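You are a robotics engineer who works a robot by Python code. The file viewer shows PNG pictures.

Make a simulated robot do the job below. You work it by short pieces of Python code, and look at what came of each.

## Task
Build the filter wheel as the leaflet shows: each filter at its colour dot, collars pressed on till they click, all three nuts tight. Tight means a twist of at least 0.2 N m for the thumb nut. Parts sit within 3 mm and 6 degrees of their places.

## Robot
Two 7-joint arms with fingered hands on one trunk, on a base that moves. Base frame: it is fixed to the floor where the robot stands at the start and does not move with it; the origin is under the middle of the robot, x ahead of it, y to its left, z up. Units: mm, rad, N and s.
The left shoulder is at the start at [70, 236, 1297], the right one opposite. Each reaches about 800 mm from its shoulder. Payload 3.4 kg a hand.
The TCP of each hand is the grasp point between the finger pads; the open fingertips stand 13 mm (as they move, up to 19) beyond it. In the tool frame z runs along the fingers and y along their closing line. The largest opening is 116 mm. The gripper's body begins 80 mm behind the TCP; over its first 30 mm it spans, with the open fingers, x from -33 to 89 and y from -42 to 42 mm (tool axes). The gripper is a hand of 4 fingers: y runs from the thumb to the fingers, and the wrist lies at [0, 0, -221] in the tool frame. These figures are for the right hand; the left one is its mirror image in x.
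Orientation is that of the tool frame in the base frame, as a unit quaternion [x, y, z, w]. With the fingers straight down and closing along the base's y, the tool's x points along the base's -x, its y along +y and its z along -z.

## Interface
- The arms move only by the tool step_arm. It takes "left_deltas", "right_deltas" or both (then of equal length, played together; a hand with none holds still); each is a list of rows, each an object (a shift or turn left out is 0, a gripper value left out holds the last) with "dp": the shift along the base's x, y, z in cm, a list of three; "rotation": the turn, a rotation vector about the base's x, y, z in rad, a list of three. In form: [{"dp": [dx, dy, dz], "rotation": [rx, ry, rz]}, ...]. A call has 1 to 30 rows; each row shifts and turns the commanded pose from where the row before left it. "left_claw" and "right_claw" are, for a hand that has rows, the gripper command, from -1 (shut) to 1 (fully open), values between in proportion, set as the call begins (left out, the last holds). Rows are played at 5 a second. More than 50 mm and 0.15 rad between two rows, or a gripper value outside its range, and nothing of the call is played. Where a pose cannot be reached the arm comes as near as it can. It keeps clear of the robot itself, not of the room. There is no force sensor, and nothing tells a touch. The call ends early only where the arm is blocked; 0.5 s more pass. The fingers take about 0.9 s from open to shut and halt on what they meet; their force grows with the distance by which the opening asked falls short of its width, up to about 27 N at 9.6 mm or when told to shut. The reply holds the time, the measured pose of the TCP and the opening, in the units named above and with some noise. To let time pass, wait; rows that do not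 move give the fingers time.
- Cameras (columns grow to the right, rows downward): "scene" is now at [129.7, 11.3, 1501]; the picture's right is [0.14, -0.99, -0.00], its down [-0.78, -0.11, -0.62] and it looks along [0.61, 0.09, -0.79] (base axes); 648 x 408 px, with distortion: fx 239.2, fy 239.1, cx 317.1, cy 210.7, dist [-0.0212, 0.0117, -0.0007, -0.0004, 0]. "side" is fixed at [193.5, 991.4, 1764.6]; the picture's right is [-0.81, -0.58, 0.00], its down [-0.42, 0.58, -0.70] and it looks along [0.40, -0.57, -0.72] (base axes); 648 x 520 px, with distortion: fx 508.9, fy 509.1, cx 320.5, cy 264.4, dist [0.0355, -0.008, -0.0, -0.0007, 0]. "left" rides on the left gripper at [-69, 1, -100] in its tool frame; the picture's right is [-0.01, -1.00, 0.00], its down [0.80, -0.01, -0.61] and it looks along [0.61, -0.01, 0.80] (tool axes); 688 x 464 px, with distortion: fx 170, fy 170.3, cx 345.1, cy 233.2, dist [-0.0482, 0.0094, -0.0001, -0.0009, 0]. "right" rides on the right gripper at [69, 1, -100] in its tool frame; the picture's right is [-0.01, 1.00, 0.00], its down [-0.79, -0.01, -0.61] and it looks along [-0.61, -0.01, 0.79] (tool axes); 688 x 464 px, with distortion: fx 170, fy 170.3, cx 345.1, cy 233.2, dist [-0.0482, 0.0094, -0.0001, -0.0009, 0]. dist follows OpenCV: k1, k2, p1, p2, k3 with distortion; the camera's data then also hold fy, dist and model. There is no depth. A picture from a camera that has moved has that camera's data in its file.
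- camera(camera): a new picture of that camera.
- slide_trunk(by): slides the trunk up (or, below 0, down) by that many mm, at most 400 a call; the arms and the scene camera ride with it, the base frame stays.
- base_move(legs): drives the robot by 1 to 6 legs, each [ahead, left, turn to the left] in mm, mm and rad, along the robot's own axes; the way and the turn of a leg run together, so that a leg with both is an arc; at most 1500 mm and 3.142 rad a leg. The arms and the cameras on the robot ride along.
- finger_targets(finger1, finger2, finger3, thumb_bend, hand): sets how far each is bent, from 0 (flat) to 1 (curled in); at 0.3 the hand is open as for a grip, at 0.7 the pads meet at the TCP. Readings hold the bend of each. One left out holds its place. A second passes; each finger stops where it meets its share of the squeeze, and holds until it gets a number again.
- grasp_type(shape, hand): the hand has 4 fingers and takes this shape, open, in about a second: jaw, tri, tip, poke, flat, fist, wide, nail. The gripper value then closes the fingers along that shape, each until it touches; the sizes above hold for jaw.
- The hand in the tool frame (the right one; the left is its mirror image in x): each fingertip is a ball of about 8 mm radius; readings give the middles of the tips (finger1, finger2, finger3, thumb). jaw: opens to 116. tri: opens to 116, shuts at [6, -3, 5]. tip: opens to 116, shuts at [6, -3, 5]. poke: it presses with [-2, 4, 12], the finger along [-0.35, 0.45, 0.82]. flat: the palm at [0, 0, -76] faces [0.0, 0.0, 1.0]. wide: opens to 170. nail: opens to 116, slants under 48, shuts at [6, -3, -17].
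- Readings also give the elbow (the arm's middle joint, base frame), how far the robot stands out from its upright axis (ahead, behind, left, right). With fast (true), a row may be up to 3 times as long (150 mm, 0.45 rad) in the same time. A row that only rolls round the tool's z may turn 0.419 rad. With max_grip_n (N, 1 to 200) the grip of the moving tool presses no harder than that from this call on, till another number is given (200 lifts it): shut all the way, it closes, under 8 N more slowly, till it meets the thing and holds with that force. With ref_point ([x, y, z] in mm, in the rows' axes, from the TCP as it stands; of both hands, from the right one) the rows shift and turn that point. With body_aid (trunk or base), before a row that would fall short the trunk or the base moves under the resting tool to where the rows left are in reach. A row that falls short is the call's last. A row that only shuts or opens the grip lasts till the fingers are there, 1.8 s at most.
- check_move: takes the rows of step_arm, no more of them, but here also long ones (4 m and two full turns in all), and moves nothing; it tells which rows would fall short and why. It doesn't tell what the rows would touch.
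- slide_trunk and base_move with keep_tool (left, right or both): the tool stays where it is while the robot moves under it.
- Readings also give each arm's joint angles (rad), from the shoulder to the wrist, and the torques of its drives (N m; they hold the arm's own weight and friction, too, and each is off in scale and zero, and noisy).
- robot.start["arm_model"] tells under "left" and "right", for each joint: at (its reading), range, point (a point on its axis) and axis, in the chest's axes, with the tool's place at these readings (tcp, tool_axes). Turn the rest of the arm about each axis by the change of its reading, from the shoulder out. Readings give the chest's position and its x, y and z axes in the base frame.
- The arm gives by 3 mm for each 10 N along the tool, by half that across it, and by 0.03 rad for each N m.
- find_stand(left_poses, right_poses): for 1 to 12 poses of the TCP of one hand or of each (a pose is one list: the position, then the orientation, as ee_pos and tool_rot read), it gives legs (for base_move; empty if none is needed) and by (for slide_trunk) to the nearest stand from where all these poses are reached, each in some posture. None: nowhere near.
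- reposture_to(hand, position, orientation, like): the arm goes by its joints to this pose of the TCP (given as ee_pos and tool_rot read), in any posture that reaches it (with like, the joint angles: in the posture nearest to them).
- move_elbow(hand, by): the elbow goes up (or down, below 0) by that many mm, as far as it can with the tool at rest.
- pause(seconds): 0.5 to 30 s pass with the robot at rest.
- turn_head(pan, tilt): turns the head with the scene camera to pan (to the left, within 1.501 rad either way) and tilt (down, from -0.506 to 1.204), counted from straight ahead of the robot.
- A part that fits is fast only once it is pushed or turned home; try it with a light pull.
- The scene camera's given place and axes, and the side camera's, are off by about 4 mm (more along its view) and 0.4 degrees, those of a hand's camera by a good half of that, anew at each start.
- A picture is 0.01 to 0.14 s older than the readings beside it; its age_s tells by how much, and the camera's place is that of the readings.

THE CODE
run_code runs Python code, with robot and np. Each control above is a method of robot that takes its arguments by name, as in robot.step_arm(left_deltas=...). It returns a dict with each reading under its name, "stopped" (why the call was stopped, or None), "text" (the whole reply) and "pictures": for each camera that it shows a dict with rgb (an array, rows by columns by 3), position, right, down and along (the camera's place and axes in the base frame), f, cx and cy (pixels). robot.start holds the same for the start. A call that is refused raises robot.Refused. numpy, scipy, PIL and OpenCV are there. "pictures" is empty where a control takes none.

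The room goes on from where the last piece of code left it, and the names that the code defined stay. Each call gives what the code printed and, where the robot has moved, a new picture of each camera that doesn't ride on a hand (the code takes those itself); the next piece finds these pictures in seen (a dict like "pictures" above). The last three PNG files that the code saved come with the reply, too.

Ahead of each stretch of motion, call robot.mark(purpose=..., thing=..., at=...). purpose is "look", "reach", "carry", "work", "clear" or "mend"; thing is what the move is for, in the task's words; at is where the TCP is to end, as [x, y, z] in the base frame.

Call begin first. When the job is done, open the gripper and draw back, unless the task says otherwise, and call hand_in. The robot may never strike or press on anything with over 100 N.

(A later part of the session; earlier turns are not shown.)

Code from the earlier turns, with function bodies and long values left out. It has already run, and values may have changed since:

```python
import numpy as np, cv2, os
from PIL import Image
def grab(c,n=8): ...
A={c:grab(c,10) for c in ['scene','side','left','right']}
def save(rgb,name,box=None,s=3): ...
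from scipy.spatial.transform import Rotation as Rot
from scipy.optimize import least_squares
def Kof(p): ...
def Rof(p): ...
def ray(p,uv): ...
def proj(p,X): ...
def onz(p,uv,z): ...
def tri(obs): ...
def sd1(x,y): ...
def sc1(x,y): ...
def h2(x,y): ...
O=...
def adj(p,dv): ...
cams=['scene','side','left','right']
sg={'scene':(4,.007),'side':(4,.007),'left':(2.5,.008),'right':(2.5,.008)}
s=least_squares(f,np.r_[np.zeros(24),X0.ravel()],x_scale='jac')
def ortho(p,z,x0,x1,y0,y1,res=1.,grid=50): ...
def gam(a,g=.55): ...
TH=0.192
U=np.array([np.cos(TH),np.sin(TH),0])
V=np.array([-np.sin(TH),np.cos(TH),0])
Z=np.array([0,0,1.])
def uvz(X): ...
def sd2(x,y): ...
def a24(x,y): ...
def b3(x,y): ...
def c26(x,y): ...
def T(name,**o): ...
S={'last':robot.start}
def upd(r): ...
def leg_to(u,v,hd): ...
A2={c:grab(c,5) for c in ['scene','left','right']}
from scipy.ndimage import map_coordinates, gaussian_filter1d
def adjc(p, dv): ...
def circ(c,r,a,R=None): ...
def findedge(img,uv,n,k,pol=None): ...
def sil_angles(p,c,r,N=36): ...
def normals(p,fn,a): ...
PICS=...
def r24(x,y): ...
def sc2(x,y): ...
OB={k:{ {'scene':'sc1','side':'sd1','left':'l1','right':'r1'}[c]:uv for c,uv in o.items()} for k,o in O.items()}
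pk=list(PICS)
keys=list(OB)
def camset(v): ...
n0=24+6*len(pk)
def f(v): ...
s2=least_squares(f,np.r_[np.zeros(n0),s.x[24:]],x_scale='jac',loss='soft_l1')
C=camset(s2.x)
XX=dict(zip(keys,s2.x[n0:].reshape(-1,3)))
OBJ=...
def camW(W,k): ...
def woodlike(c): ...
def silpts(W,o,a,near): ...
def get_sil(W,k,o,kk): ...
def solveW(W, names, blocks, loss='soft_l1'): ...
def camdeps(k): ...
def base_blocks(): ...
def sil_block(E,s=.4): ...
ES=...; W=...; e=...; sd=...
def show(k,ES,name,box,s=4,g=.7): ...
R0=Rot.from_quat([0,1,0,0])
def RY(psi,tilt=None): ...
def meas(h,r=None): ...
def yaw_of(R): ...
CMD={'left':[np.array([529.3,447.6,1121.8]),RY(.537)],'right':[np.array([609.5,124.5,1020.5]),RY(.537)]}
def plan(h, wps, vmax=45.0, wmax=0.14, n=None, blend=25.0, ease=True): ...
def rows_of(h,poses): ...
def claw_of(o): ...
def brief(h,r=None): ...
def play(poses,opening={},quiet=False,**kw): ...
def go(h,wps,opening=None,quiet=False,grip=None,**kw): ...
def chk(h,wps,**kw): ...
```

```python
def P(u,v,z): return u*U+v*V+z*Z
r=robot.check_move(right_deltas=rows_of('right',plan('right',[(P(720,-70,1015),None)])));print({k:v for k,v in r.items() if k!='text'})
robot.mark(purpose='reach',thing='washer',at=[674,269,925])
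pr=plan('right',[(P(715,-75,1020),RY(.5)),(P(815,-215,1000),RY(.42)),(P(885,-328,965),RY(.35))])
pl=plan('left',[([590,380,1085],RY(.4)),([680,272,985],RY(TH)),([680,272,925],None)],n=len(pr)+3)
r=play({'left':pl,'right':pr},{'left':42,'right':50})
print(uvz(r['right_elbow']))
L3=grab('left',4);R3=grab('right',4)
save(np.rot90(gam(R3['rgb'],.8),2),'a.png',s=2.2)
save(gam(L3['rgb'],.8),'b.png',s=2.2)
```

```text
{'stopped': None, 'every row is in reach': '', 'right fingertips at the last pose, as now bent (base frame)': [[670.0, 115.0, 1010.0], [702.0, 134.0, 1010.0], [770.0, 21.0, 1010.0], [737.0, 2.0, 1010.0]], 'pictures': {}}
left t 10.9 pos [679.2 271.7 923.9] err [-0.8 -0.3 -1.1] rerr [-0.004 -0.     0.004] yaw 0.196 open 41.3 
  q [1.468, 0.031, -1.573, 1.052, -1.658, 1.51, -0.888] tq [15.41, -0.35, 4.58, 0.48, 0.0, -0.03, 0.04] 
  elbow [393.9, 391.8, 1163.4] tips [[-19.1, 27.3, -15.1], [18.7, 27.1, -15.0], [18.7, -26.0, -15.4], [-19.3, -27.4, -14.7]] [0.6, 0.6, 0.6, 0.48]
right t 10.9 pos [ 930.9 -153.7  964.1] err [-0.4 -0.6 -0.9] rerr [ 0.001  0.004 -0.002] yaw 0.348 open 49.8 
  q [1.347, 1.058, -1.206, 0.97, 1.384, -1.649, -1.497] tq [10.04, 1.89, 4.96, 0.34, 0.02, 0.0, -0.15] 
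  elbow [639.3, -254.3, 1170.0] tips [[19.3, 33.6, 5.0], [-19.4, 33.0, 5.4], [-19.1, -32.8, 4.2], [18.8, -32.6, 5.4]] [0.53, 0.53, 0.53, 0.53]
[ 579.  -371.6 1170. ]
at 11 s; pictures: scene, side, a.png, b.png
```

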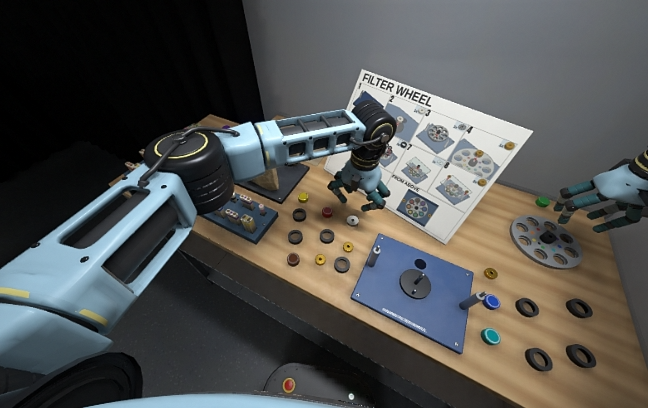

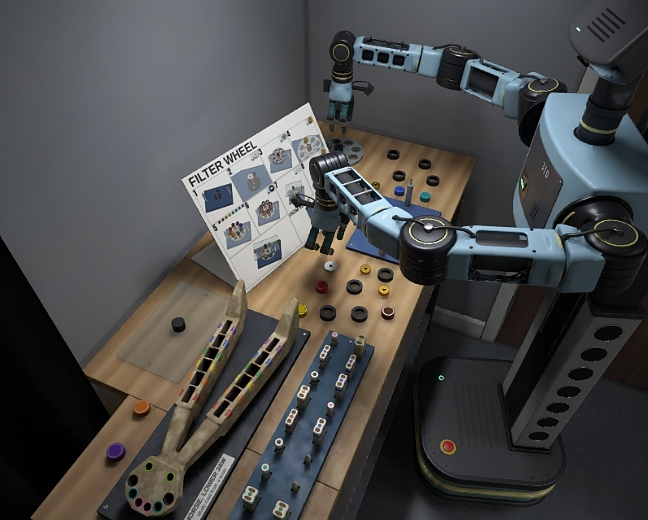

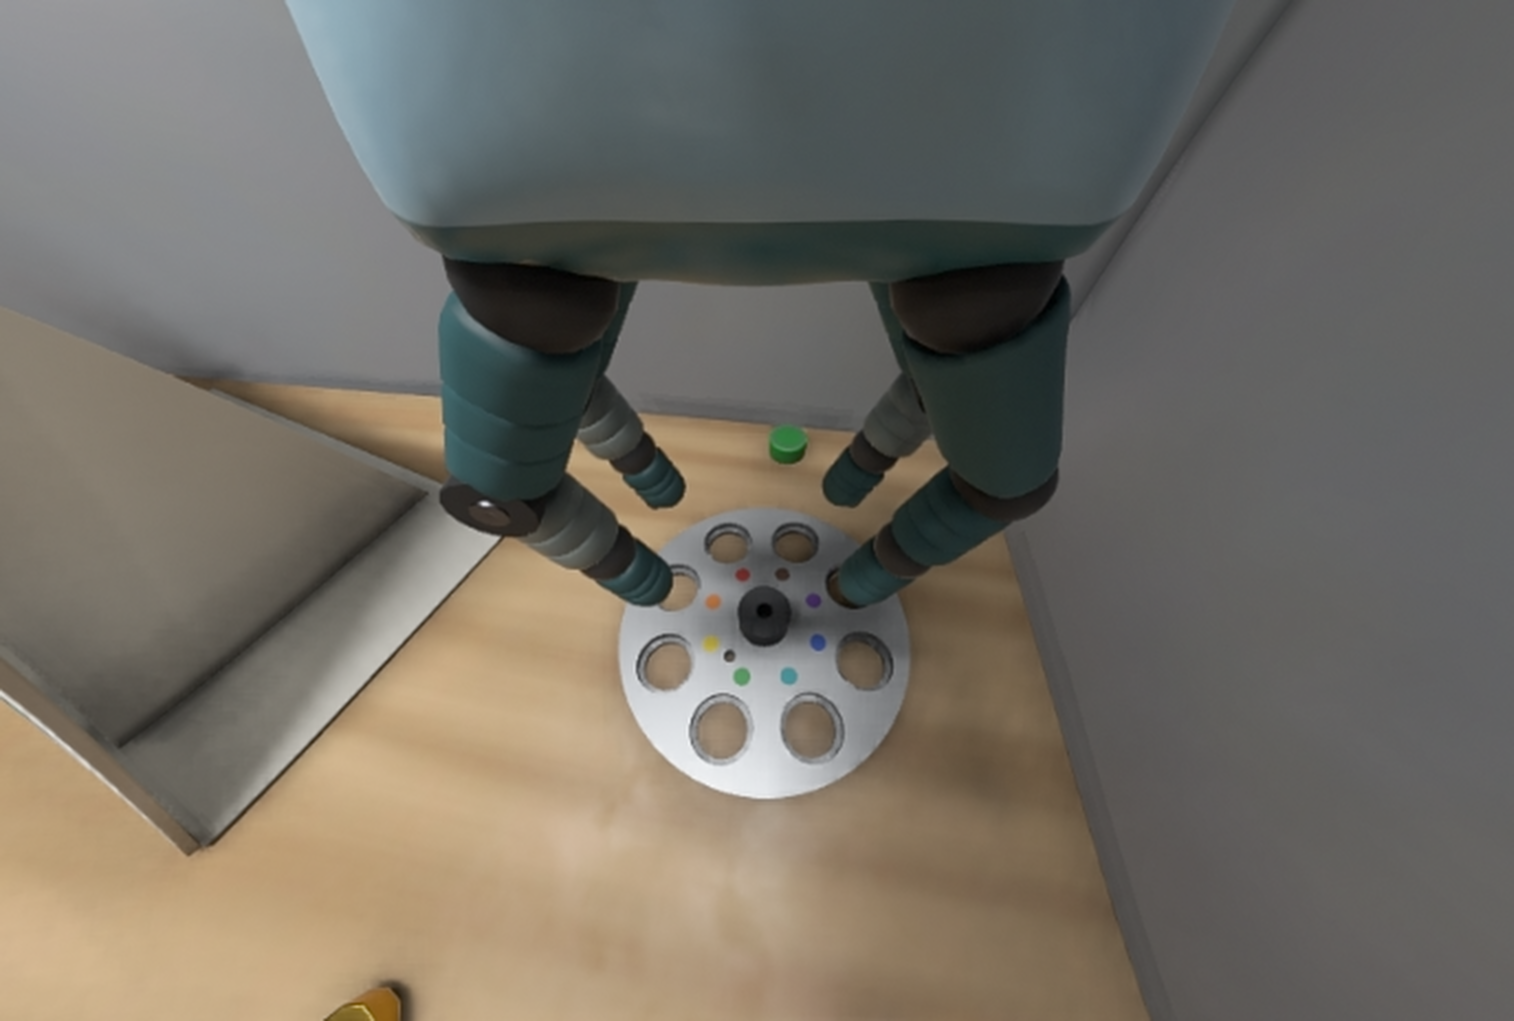

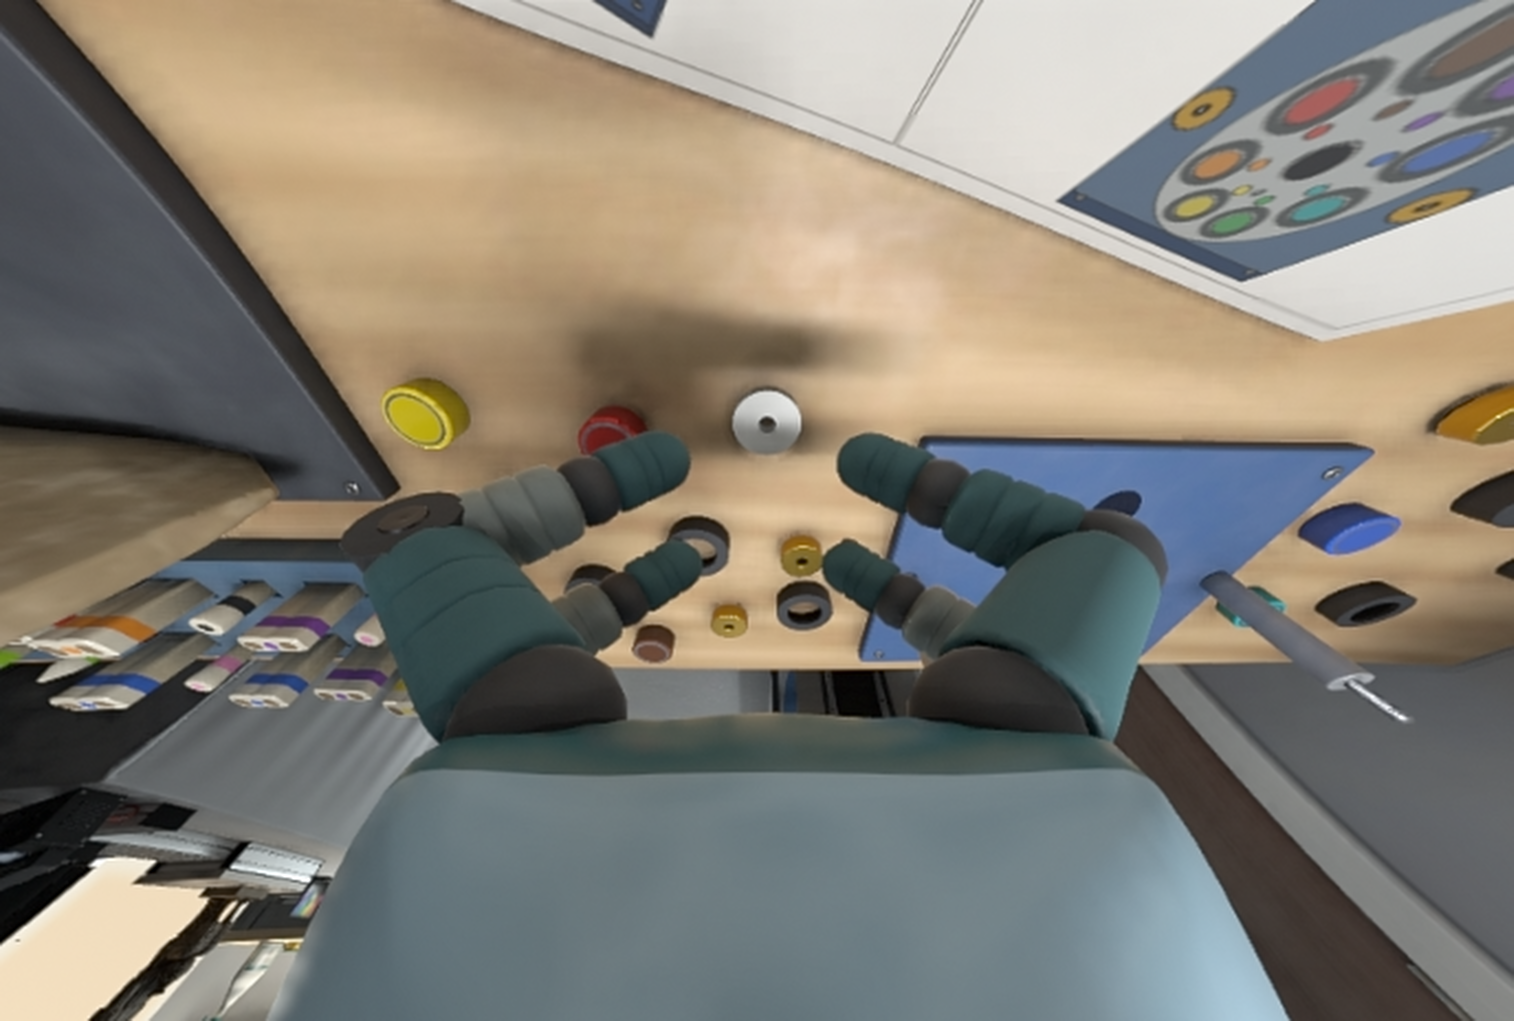

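```python
save(gam(L3['rgb'],.7),'a.png',(250,160,450,300),7)
SC3=grab('scene',4);SD3=grab('side',4)
save(gam(SD3['rgb'],.7),'b.png',(280,190,400,300),9)
save(np.rot90(gam(R3['rgb'],.7),2),'c.png',(265,185,430,370),7)
def addpic(k,c,p):
    PICS[k]=(c,p)
    for j in range(6): W[f'n_{k}{j}']=0.
addpic('l3','left',L3);addpic('r3','right',R3);addpic('sc3','scene',SC3)
def h22(x,y): return ((x+.5)/2.2-.5,(y+.5)/2.2-.5)
def r22(x,y): u,v=h22(x,y);return (687-u,463-v)
for k,uv in dict(washer=(767,424),pl_BR=(1332,473),pl_FL=(879,654),postR=(1408,719),nutA=(801,562),nutB=(729,627)).items():
    print(k,proj(camW(W,'l3'),[W['p_'+k+c] for c in 'xyz'])-h22(*uv));OB[k]['l3']=h22(*uv)
print(proj(camW(W,'r3'),[W['p_hub'+c] for c in 'xyz'])-r22(764,610));OB['hub']['r3']=r22(764,610)
```

```text
washer [-1.59723269  0.6327714 ]
pl_BR [-6.47772543  0.59314567]
pl_FL [-1.58553015 -0.84337208]
postR [-9.70790609 -1.57610069]
nutA [-1.31966125 -1.33367266]
nutB [-1.26556467 -1.33988243]
[ 2.02548432 -2.10969088]
at 11 s; pictures: a.png, b.png, c.png
```

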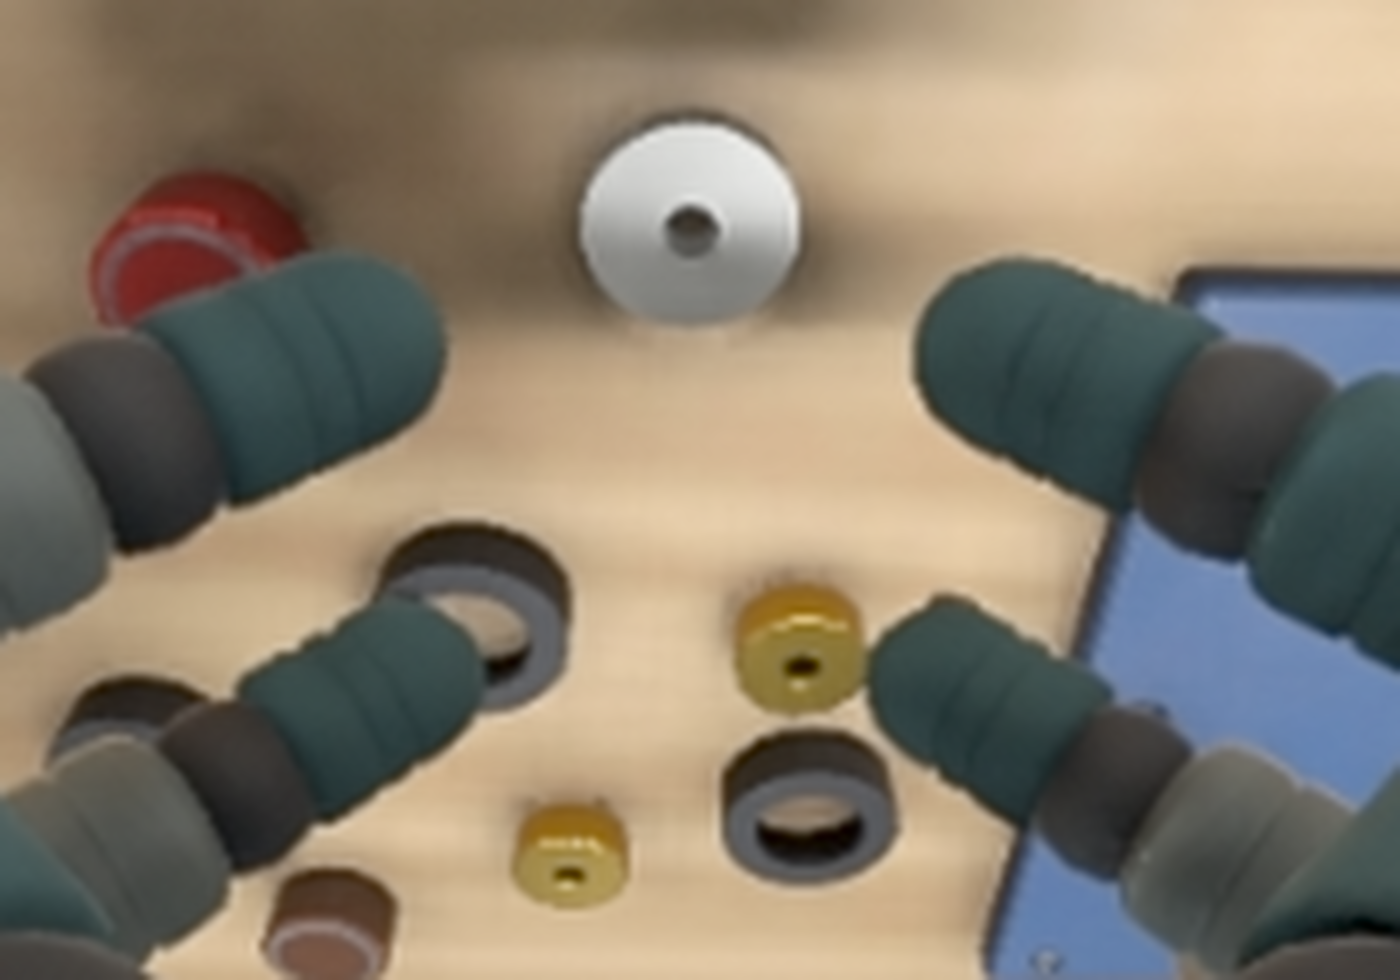

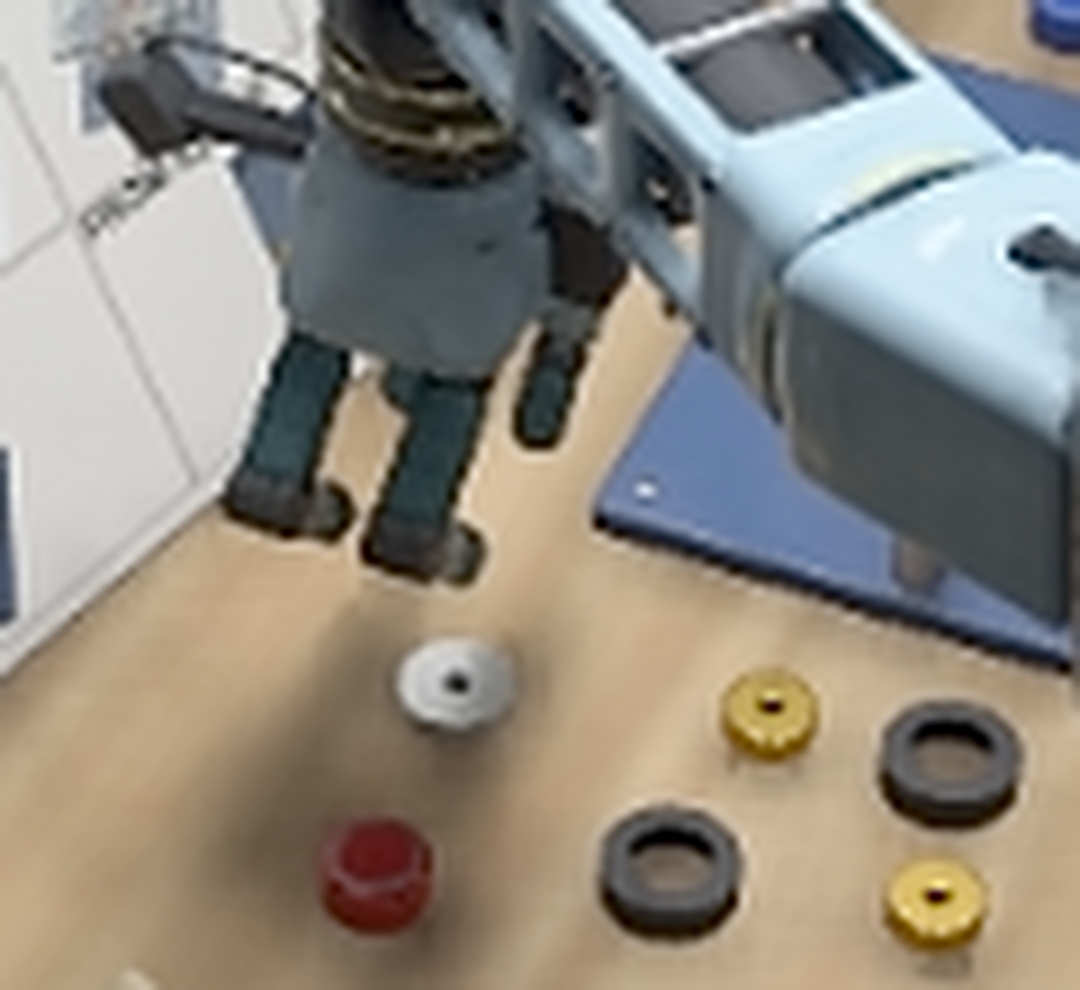

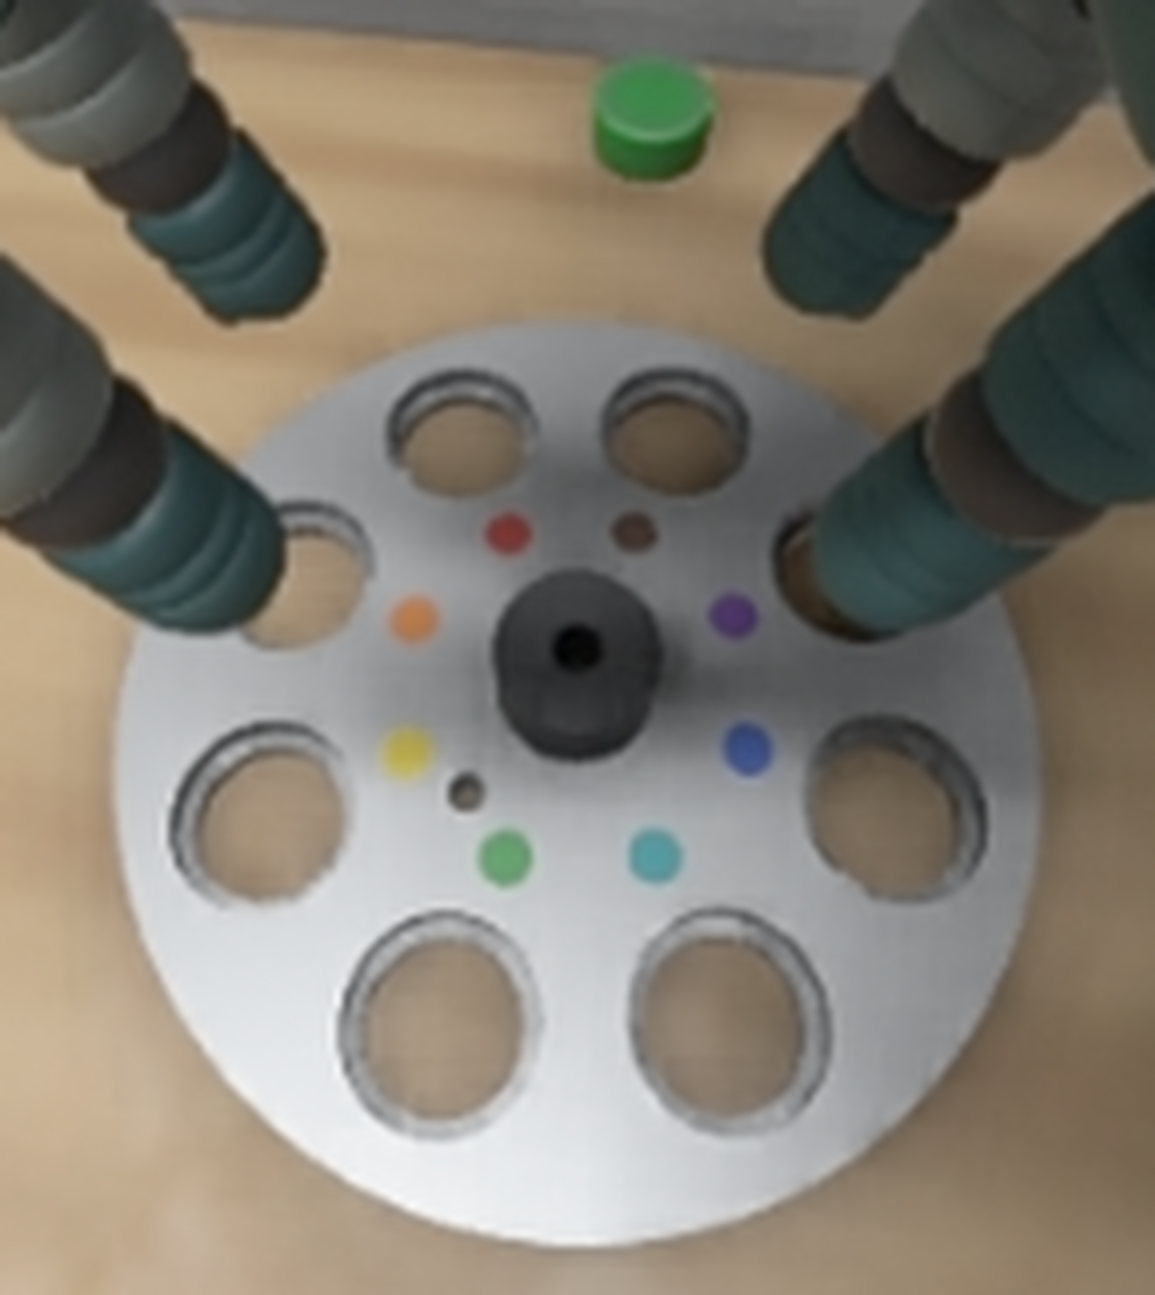

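```python
def camtool(p,pos,R):
    return R.inv().apply(p['position']-pos).round(2),(R.inv().as_matrix()@Rof(p)).T.round(4).tolist()
for h,p1,p3 in(('left',A['left'],L3),('right',A['right'],R3)):
    print(h,camtool(p1,*meas(h,robot.start)));print(h,camtool(p3,*meas(h)))
    print(h,'cmd',camtool(p3,*CMD[h]))
print(S['last']['text'])
print(S['last']['pictures'].keys())
```

```text
left (array([ -70.6 ,    1.4 , -100.54]), [[-0.0062, -1.0, -0.0008], [0.7948, -0.0044, -0.6069], [0.6068, -0.0044, 0.7948]])
left (array([ -69.58,    1.56, -100.33]), [[-0.0085, -1.0, -0.0005], [0.7947, -0.0065, -0.607], [0.607, -0.0056, 0.7947]])
left cmd (array([-68.77,   2.12, -99.2 ]), [[-0.0129, -0.9999, -0.0045], [0.7944, -0.0075, -0.6073], [0.6072, -0.0114, 0.7944]])
right (array([ 69.1 ,  -0.5 , -99.66]), [[-0.0099, 1.0, -0.0008], [-0.7954, -0.0084, -0.6061], [-0.6061, -0.0054, 0.7954]])
right (array([ 67.41,  -0.43, -99.36]), [[-0.01, 0.9999, 0.0003], [-0.7951, -0.0078, -0.6064], [-0.6063, -0.0063, 0.7952]])
right cmd (array([ 67.66,  -0.96, -98.7 ]), [[-0.0123, 0.9999, -0.0023], [-0.7973, -0.0112, -0.6035], [-0.6035, -0.0056, 0.7974]])
clock: 10.9
left_ee_pos: [679.2, 271.7, 923.9]
left_tool_rot: [-0.098, 0.995, -0.002, 0.0]
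left_opening: 41.3
left_shape: nail
left_bend: [0.6, 0.6, 0.6, 0.48]
left_fingertips: [[-19.1, 27.3, -15.1], [18.7, 27.1, -15.0], [18.7, -26.0, -15.4], [-19.3, -27.4, -14.7]]
left_joint angles: [1.468, 0.031, -1.573, 1.052, -1.658, 1.51, -0.888]
left_joint torques: [15.41, -0.35, 4.58, 0.48, 0.0, -0.03, 0.04]
left_elbow: [393.9, 391.8, 1163.4]
right_ee_pos: [930.9, -153.7, 964.1]
right_tool_rot: [-0.173, 0.985, 0.001, -0.002]
right_opening: 49.8
right_shape: tri
right_bend: [0.53, 0.53, 0.53, 0.53]
right_fingertips: [[19.3, 33.6, 5.0], [-19.4, 33.0, 5.4], [-19.1, -32.8, 4.2], [18.8, -32.6, 5.4]]
right_joint angles: [1.347, 1.058, -1.206, 0.97, 1.384, -1.649, -1.497]
right_joint torques: [10.04, 1.89, 4.96, 0.34, 0.02, 0.0, -0.15]
right_elbow: [639.3, -254.3, 1170.0]
left joints allow a turn about the tool's z of: [2.094, -3.84]
right joints allow a turn about the tool's z of: [4.538, -1.396]
trunk travel left (down, up): [-704.0, 236.0]
robot x, y, heading: [208.1, 29.6, 0.54]
stands out: [622.0, 263.0, 290.0, 594.0]
chest position: [214.8, 29.8, 1194.2]
chest axes: [[0.8597, 0.5108, -0.0033], [-0.5108, 0.8597, 0.0018], [0.0037, 0.0001, 1.0]]
head pan, tilt: [0.145, 0.906]
dict_keys([])
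at 11 s; pictures: none, as the robot has not moved
```

```python
COL=['green','teal','blue','purple','brown','red','orange','yellow']   # counter-clockwise from the pin hole
def dotang(W,c): return W['wheel_th']+np.pi/8+COL.index(c)*np.pi/4
W.update(wheel_th=np.pi-.42,dot_R=30.,dot_r=4.,seat_R=56.,seat_r=15.,hub_r=13.,hub_h=26.,washer_h=4.,washer_r=15.,wheel_h=8.,pin_R=26.,pinhole_r=3.)
def wc(W,R,a,dz=0): return np.array([W['wheel_x']+R*np.cos(a),W['wheel_y']+R*np.sin(a),W['zt']+W['wheel_h']+dz])
WD=['wheel_x','wheel_y','wheel_th','zt','wheel_h']
CIRC={}
for c in COL:
    CIRC['dot_'+c]=(lambda W,c=c:(wc(W,W['dot_R'],dotang(W,c)),W['dot_r']),WD+['dot_R','dot_r'])
    CIRC['seat_'+c]=(lambda W,c=c:(wc(W,W['seat_R'],dotang(W,c)),W['seat_r']),WD+['seat_R','seat_r'])
CIRC['pinhole']=(lambda W:(wc(W,W['pin_R'],W['wheel_th']),W['pinhole_r']),WD+['pin_R','pinhole_r'])
CIRC['washer_top']=(lambda W:(np.array([W['washer_x'],W['washer_y'],W['zt']+W['washer_h']]),W['washer_r']),['washer_x','washer_y','zt','washer_h','washer_r'])
def get_circ(W,k,name,kk,thr=8,sel=None,pol=None):
    p=camW(W,k);c,r=CIRC[name][0](W);cc=(c-p['position'])@Rof(p)
    if cc[2]<20: return None
    N=int(np.clip(r*p['f']/cc[2]*4,12,100));a=np.linspace(0,2*np.pi,N,endpoint=False)
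    uv,n=normals(p,lambda b:circ(c,r,b),a);img=np.asarray(p['rgb'],np.float32);h,w=img.shape[:2]
    e,st,ins,out=findedge(img,uv,n,kk,pol)
    ok=(uv[:,0]>4)&(uv[:,0]<w-5)&(uv[:,1]>4)&(uv[:,1]<h-5)&(st>thr)
    if sel is not None:
        d=p['position'][:2]-c[:2];ok&=sel(np.cos(a-np.arctan2(d[1],d[0])),ins,out)
    if ok.sum()<5: return None
    return dict(k=k,c=name,a=a[ok],e=e[ok],n=n[ok])
def circ_block(E,s=.4):
    fn,d=CIRC[E['c']]
    return (lambda W:((proj(camW(W,E['k']),circ(*fn(W),E['a']))-E['e'])*E['n']).sum(1)/s,camdeps(E['k'])+d,True)
# dots picked by hand as a start
def r7(x,y): return (687-(265+(x+.5)/7-.5),463-(185+(y+.5)/7-.5))
DOT={'r3':{c:r7(*uv) for c,uv in dict(red=(508,534),brown=(634,532),purple=(733,616),blue=(748,748),teal=(655,857),green=(505,858),yellow=(407,752),orange=(414,620)).items()},
'sc2':{c:sc2(*uv) for c,uv in dict(red=(1031,680),blue=(1117,747),teal=(1093,761),green=(1051,751),yellow=(1017,722),orange=(1009,694)).items()},
'r2':{c:r24(*uv) for c,uv in dict(red=(1268,514),blue=(1342,555),teal=(1333,569),green=(1301,565),yellow=(1271,546),orange=(1257,524)).items()}}
def dot_blocks(): return [(lambda W,k=k,c=c,uv=uv:(proj(camW(W,k),CIRC['dot_'+c][0](W)[0])-uv)/.3,camdeps(k)+WD+['dot_R'],True) for k,o in DOT.items() for c,uv in o.items()]
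def tie(): return [(lambda W:np.array([W['p_hubx']-W['wheel_x'],W['p_huby']-W['wheel_y'],W['p_washerx']-W['washer_x'],W['p_washery']-W['washer_y'],W['p_washerz']-W['zt']-W['washer_h'],W['p_nutAz']-W['zt']-W['nut_h'],W['p_nutBz']-W['zt']-W['nut_h']])/.3,['p_hubx','p_huby','wheel_x','wheel_y','p_washerx','p_washery','p_washerz','washer_x','washer_y','zt','washer_h','p_nutAz','p_nutBz','nut_h'],False)]
OBJ['green']=('filter',1093,-133);W['green_x']=1091.;W['green_y']=-131.
ES=[e for e in ES if e['o']!='washer']
W,sd,cost=solveW(W,list(W),base_blocks()+dot_blocks()+tie()+[sil_block(e) for e in ES]);print(cost)
x=onz(camW(W,'r3'),r7(653,103),W['zt']+13);W['green_x'],W['green_y']=x[0],x[1]
for kk in (2.5,1.5,1.2):
    ES=[e for k in PICS for o in OBJ if o!='washer' and (e:=get_sil(W,k,o,kk)) is not None]
    EC=[get_circ(W,'r3','dot_'+c,kk) for c in COL]+[get_circ(W,'r3','pinhole',kk),get_circ(W,'l3','washer_top',kk)]
    EC+=[get_circ(W,'r3','seat_'+c,kk,sel=lambda cs,i,o:cs<-.2,pol=(1,1,1)) for c in ['green','teal','blue','yellow','red','brown']]
    EC=[e for e in EC if e]
    W,sd,cost=solveW(W,list(W),base_blocks()+dot_blocks()+tie()+[sil_block(e) for e in ES]+[circ_block(e) for e in EC]);print(cost,sum(len(e['a']) for e in ES))
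def rep(W,sd,f=lambda n:True):
    for n in W:
        if f(n): print(n,round(W[n],4 if n[:2] in('m_','n_') or 'th' in n else 1),'±%.2g'%sd.get(n,0),end=' | ')
    print()
rep(W,sd,lambda n:n[:2]!='n_')
for k in PICS: print(k,np.array([W[f'n_{k}{j}'] for j in range(6)]).round(4))
show('l3',ES,'a.png',(150,120,688,340),3)
```

```text
595.6727936795718
891.3567602525701 2605
828.669952136469 2697
751.7241456696523 2669
zt 851.3 ±1.5 | washer_r 16.1 ±0.082 | washer_h 7.2 ±0.53 | filter_r 14.6 ±0.05 | filter_h 14.5 ±0.12 | collar_r 18.9 ±0.052 | collar_h 12.2 ±0.11 | nut_r 11.6 ±0.071 | nut_h 14.3 ±0.18 | wheel_r 78.9 ±0.2 | wheel_h 9.9 ±0.31 | washer_x 675.3 ±1.1 | washer_y 268.9 ±1 | red_x 652.9 ±1.1 | red_y 339.8 ±1 | brown_x 484.9 ±1 | brown_y 315.3 ±0.98 | blue_x 684.3 ±1.3 | blue_y -92.4 ±1.2 | teal_x 611.7 ±1.2 | teal_y -110.8 ±1.2 | yellow_x 649.8 ±1.1 | yellow_y 427.2 ±1.1 | nutR_x 753.6 ±1.3 | nutR_y -72.6 ±1.2 | nutA_x 598.0 ±1.1 | nutA_y 231.0 ±1 | nutB_x 525.9 ±1 | nutB_y 264.0 ±0.98 | cL1_x 596.3 ±1.1 | cL1_y 394.7 ±1.1 | cL2_x 590.2 ±1.1 | cL2_y 292.6 ±1 | cL3_x 536.3 ±1 | cL3_y 355.2 ±1 | cL4_x 549.9 ±1 | cL4_y 215.3 ±0.98 | cR1_x 722.6 ±1.3 | cR1_y -156.9 ±1.3 | cR2_x 792.0 ±1.5 | cR2_y -244.1 ±1.4 | cR3_x 687.6 ±1.4 | cR3_y -255.4 ±1.4 | cR4_x 629.3 ±1.3 | cR4_y -194.5 ±1.3 | wheel_x 940.3 ±1.6 | wheel_y -156.5 ±1.4 | p_washerx 675.4 ±1.1 | p_washery 268.8 ±1.1 | p_washerz 858.5 ±1.6 | p_redx 653.4 ±1.2 | p_redy 339.0 ±1.1 | p_redz 865.1 ±1.7 | p_brownx 485.4 ±1.1 | p_browny 314.6 ±1.1 | p_brownz 863.3 ±1.6 | p_bluex 685.3 ±1.4 | p_bluey -93.0 ±1.4 | p_bluez 863.4 ±1.9 | p_tealx 610.9 ±1.3 | p_tealy -111.7 ±1.4 | p_tealz 865.0 ±1.8 | p_pl_FLx 512.2 ±1.1 | p_pl_FLy 144.7 ±1 | p_pl_FLz 863.0 ±1.5 | p_pl_BLx 673.2 ±1.2 | p_pl_BLy 176.5 ±1.1 | p_pl_BLz 863.0 ±1.5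 | p_pl_BRx 714.3 ±1.3 | p_pl_BRy -29.6 ±1.2 | p_pl_BRz 863.0 ±1.5 | p_pl_FRx 553.1 ±1.2 | p_pl_FRy -61.5 ±1.2 | p_pl_FRz 863.0 ±1.5 | p_postLx 592.7 ±1.1 | p_postLy 160.6 ±1.1 | p_postLz 948.6 ±1.7 | p_postRx 634.0 ±1.2 | p_postRy -46.3 ±1.2 | p_postRz 950.0 ±1.5 | p_spindlex 612.6 ±1.2 | p_spindley 58.1 ±1.1 | p_spindlez 917.7 ±1.9 | p_pinx 587.7 ±1.2 | p_piny 52.0 ±1.1 | p_pinz 882.3 ±2.1 | p_hubx 940.3 ±1.6 | p_huby -156.5 ±1.4 | p_hubz 877.8 ±1.6 | p_nutRx 752.4 ±1.5 | p_nutRy -71.6 ±1.4 | p_nutRz 864.2 ±1.7 | p_nutAx 597.7 ±1.1 | p_nutAy 231.0 ±1 | p_nutAz 865.3 ±1.5 | p_nutBx 526.0 ±1.1 | p_nutBy 263.2 ±1 | p_nutBz 865.2 ±1.5 | m_scene0 -0.1302 ±1.2 | m_scene1 -0.791 ±1.3 | m_scene2 5.0398 ±1.5 | m_scene3 -0.009 ±0.0019 | m_scene4 0.0012 ±0.002 | m_scene5 -0.0041 ±0.002 | m_side0 -1.239 ±2 | m_side1 2.0204 ±1.8 | m_side2 -6.6925 ±2.5 | m_side3 -0.0023 ±0.0028 | m_side4 0.0032 ±0.0029 | m_side5 -0.0021 ±0.0029 | m_left0 0.8243 ±1 | m_left1 1.1426 ±1.2 | m_left2 0.1394 ±1.3 | m_left3 0.0011 ±0.0018 | m_left4 -0.0024 ±0.0018 | m_left5 -0.002 ±0.0019 | m_right0 0.4704 ±1.1 | m_right1 0.099 ±1.2 | m_right2 1.7811 ±1.4 | m_right3 -0.0051 ±0.0018 | m_right4 0.0022 ±0.0019 | m_right5 0.0004 ±0.002 | wheel_th 2.705 ±0.003 | dot_R 31.0 ±0.097 | dot_r 4.2 ±0.049 | seat_R 55.8 ±0.16 | seat_r 15.2 ±0.066 | hub_r 13.0 ±1e+03 | hub_h 26.0 ±1e+03 | pin_R 26.0 ±0.2 | pinhole_r 3.0 ±0.13 | green_x 1083.2 ±1.8 | green_y -128.9 ±1.6 | 
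sc1 [ 0.0375 -0.5066 -0.6469 -0.002   0.0005 -0.    ]
sd1 [-0.1377  0.2245 -0.2677 -0.0006  0.0008 -0.0005]
l1 [ 0.5564  0.3132 -0.4362  0.0002  0.0007 -0.0026]
r1 [ 0.2171  0.5316  0.7703 -0.0012 -0.0001 -0.0005]
sc2 [ 0.2797  0.2417  0.2296  0.0001 -0.0006 -0.0005]
l2 [ 0.2851  0.8319 -0.3868 -0.0001  0.0002  0.0011]
r2 [-0.0858  0.0654  0.5706  0.0002  0.0011  0.0014]
l3 [-0.5195 -0.6988  0.8437  0.0005 -0.0023  0.0004]
r3 [ 0.0525 -0.5583 -1.0774 -0.0018  0.0002 -0.0007]
sc3 [-0.3317  0.177   0.6188 -0.0003  0.0004 -0.0005]
at 11 s; pictures: a.png
```

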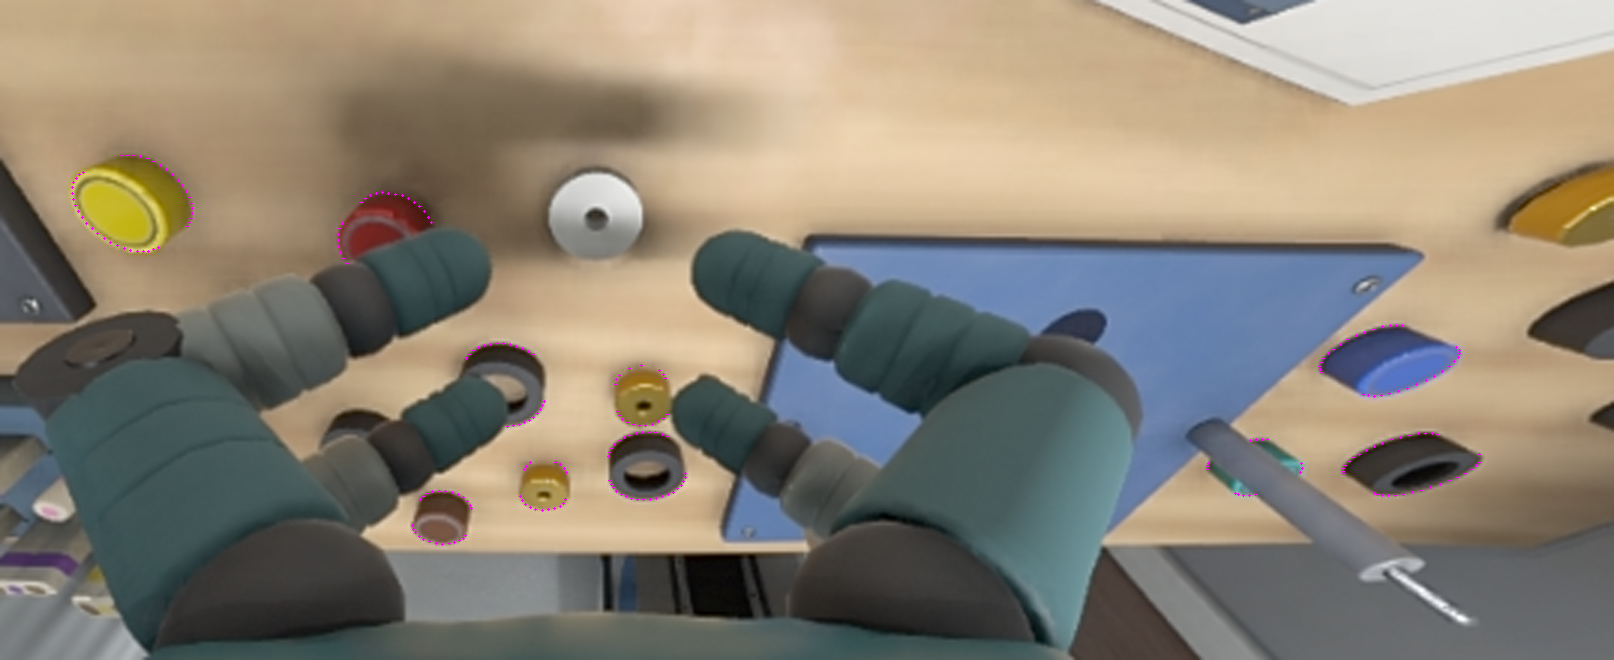

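```python
SX={'left':-1,'right':1}
def tcp_for(h,pt,R,off): return np.array(pt,float)-R.apply(off)
Rw=RY(TH+.5)
tw=tcp_for('left',[W['washer_x'],W['washer_y'],0],Rw,[-19,0,0]);tw[2]=851
robot.mark(purpose='reach',thing='washer',at=[float(x) for x in tw])
r=go('left',[(tw+[0,0,30],Rw),(tw,None)],vmax=25)
L4=grab('left',4);addpic('l4','left',L4)
save(gam(L4['rgb'],.7),'a.png',(245,140,445,300),7)
print(proj(camW(W,'l4'),[W['washer_x'],W['washer_y'],W['zt']+6]))
```

```text
left t 12.8 pos [658.7 257.1 850.3] err [-1.9  0.3 -0.7] rerr [-0.002  0.006  0.002] yaw 0.694 open 41.3 
  q [1.34, 0.04, -1.641, 1.105, -1.74, 1.4, -0.325] tq [14.05, -1.39, 4.37, 0.93, -0.1, -0.13, 0.05] 
  elbow [389.1, 389.2, 1129.1] tips [[-19.1, 27.3, -15.1], [18.7, 27.1, -15.0], [18.7, -26.0, -15.4], [-19.3, -27.4, -14.7]] [0.6, 0.6, 0.6, 0.48]
[346.18642606 202.36886992]
at 13 s; pictures: scene, side, a.png
```

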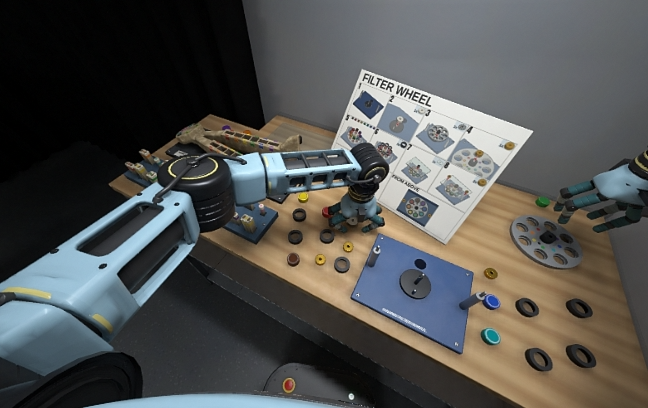

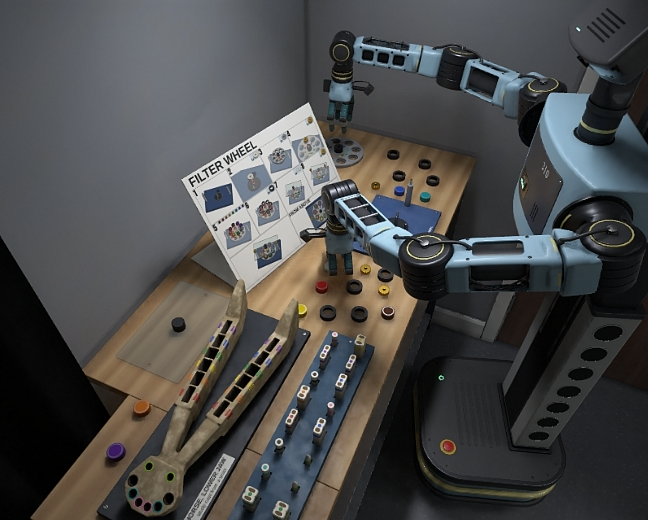

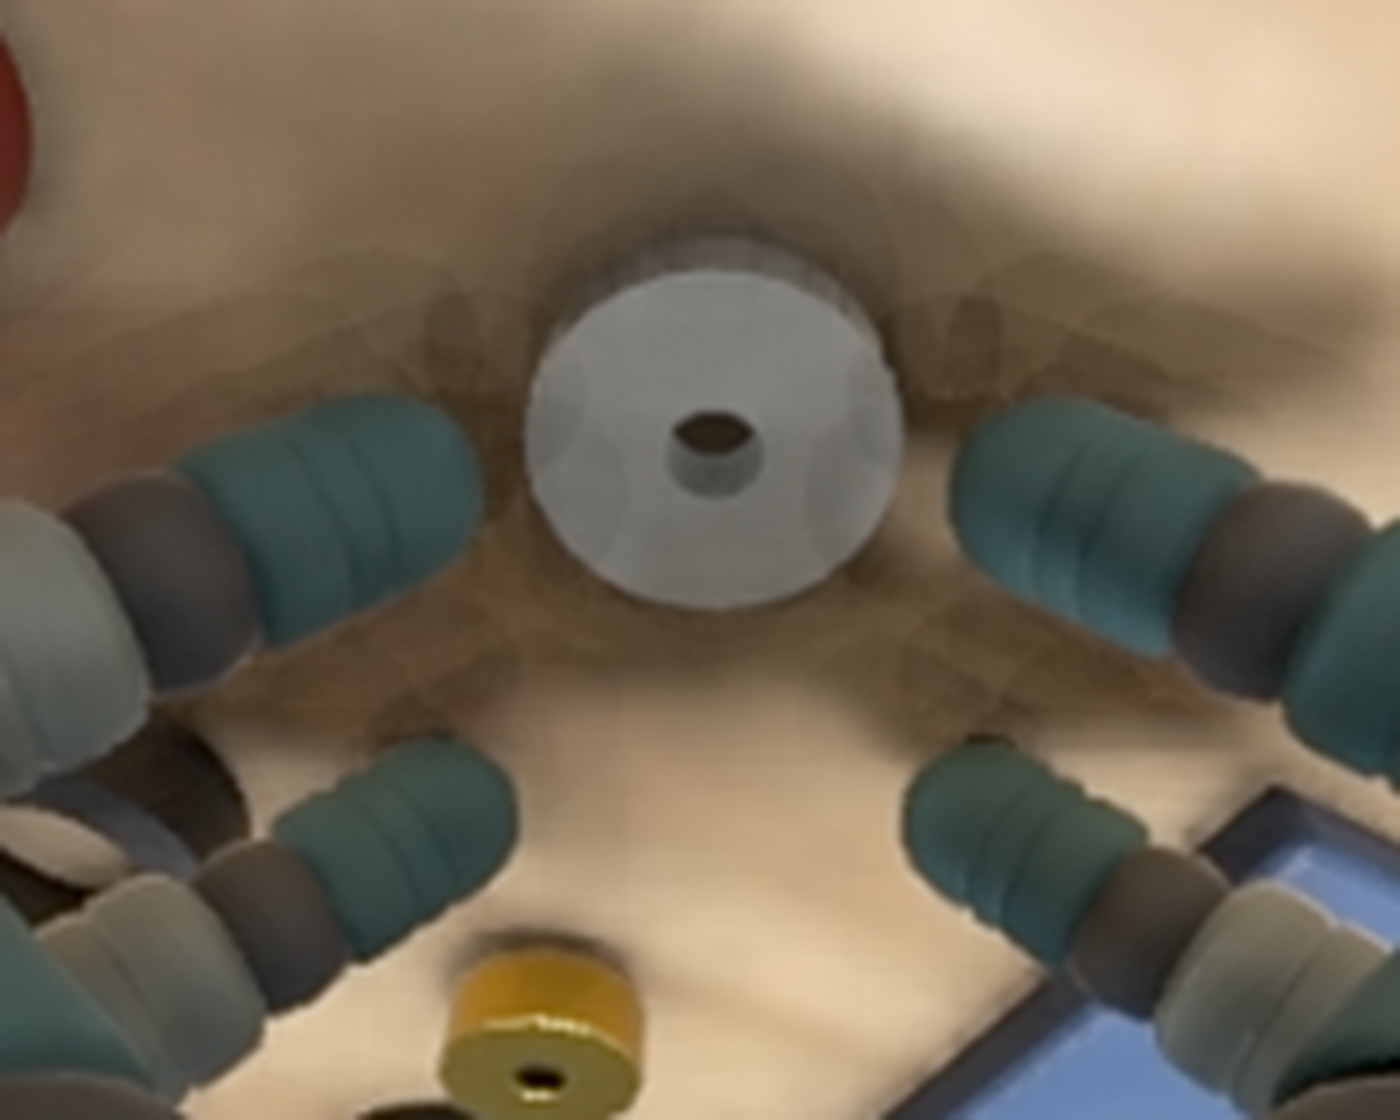

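```python
def k7(x,y,x0=245,y0=140,s=7): return (x0+(x+.5)/s-.5,y0+(y+.5)/s-.5)
OB['washer']['l4']=k7(716,454);OB['nutA']['l4']=k7(540,1081)
W['washer_ri']=4.2
CIRC['washer_bot']=(lambda W:(np.array([W['washer_x'],W['washer_y'],W['zt']]),W['washer_r']),['washer_x','washer_y','zt','washer_r'])
CIRC['washer_hb']=(lambda W:(np.array([W['washer_x'],W['washer_y'],W['zt']]),W['washer_ri']),['washer_x','washer_y','zt','washer_ri'])
CIRC['washer_ht']=(lambda W:(np.array([W['washer_x'],W['washer_y'],W['zt']+W['washer_h']]),W['washer_ri']),['washer_x','washer_y','zt','washer_ri','washer_h'])
def allblocks(): return base_blocks()+dot_blocks()+tie()+[sil_block(e) for e in ES]+[circ_block(e) for e in EC]
W,sd,cost=solveW(W,list(W),allblocks())
EC0=list(EC)
for kk in (2,1.2):
    new=[get_circ(W,'l4','washer_top',kk,thr=4),get_circ(W,'l4','washer_ht',kk,thr=2),get_circ(W,'l4','washer_hb',kk,thr=4,sel=lambda cs,i,o:cs<-.7),get_circ(W,'l4','washer_bot',kk,thr=2,sel=lambda cs,i,o:cs>.9)]
    EC=EC0+[e for e in new if e]
    W,sd,cost=solveW(W,list(W),allblocks())
rep(W,sd,lambda n:n.startswith(('washer','zt','m_left','n_l4','nut_')))
def drawc(k_or_p,circs,name,box,s=7,g=.7,pts=None,rot=False):
    p=camW(W,k_or_p) if isinstance(k_or_p,str) else k_or_p
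    a=gam(p['rgb'],g)[box[1]:box[3],box[0]:box[2]].astype(np.float32)
    a=np.ascontiguousarray(np.clip(cv2.resize(a,None,fx=s,fy=s,interpolation=cv2.INTER_CUBIC),0,255).astype(np.uint8))
    for cr in circs:
        for q in proj(p,circ(cr[0],cr[1],np.linspace(0,2*np.pi,int(max(12,cr[1]*3)),endpoint=False),*cr[2:])):
            if np.abs(q).max()<3000: cv2.circle(a,tuple(np.round((q-box[:2]+.5)*s-.5).astype(int).tolist()),1,(255,0,255),-1)
    for q in (pts if pts is not None else []): cv2.circle(a,tuple(np.round((np.array(q)-box[:2]+.5)*s-.5).astype(int).tolist()),1,(0,255,0),-1)
    if rot: a=np.rot90(a,2)
    Image.fromarray(a).save(name)
# nominal mount in the tool frame
MOUNT={'left':(np.array([-69.,1,-100]),np.array([[-0.0075,-1,-0.0006],[0.7947,-0.0055,-0.607],[0.607,-0.005,0.7947]]).T),
       'right':(np.array([69.,1,-100]),np.array([[-0.010,1,0],[-0.7952,-0.008,-0.6062],[-0.6062,-0.006,0.7953]]).T)}
def toolcam(h,rgb=None):
    t,M=MOUNT[h];p=dict(A[h]);p.update(position=t,right=M[:,0],down=M[:,1],along=M[:,2])
    if rgb is not None: p['rgb']=rgb
    return adjc(p,np.array([W[f'm_{h}{j}'] for j in range(6)]))
def to_tool(h,p,X):
    tc=toolcam(h);return tc['position']+Rof(tc)@(Rof(p).T@(np.array(X)-p['position']))
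print('washer top in tool',to_tool('left',camW(W,'l4'),CIRC['washer_top'][0](W)[0]))
tc=toolcam('left',L4['rgb']);pts=[]
for tip in [(-19,27,-15),(-19,-27,-15),(19,27,-15),(19,-27,-15)]:
    d=np.array(tip)-tc['position'];d/=np.linalg.norm(d);e1=np.cross(d,[0,1,0]);e1/=np.linalg.norm(e1);e2=np.cross(d,e1)
    pts+=list(proj(tc,np.array([tip+8*(np.cos(a)*e1+np.sin(a)*e2) for a in np.linspace(0,6.28,30)])))
drawc('l4',[CIRC[n][0](W) for n in['washer_top','washer_bot','washer_ht','washer_hb']],'a.png',(245,140,445,300),pts=pts)
```

```text
zt 851.5 ±1.4 | washer_r 16.1 ±0.061 | washer_h 7.6 ±0.18 | nut_r 11.6 ±0.07 | nut_h 14.3 ±0.18 | washer_x 675.3 ±1 | washer_y 268.8 ±0.97 | m_left0 0.871 ±0.97 | m_left1 1.0689 ±1.2 | m_left2 0.2562 ±1.3 | m_left3 0.0008 ±0.0017 | m_left4 -0.0024 ±0.0018 | m_left5 -0.0019 ±0.0019 | n_l40 -0.1436 ±0.64 | n_l41 -0.5465 ±0.65 | n_l42 0.398 ±0.64 | n_l43 -0.0008 ±0.0027 | n_l44 0.0001 ±0.0027 | n_l45 0.0004 ±0.0027 | washer_ri 4.1 ±0.049 | 
washer top in tool [-20.06581228  -0.84004836  -9.34748447]
at 13 s; pictures: a.png
```

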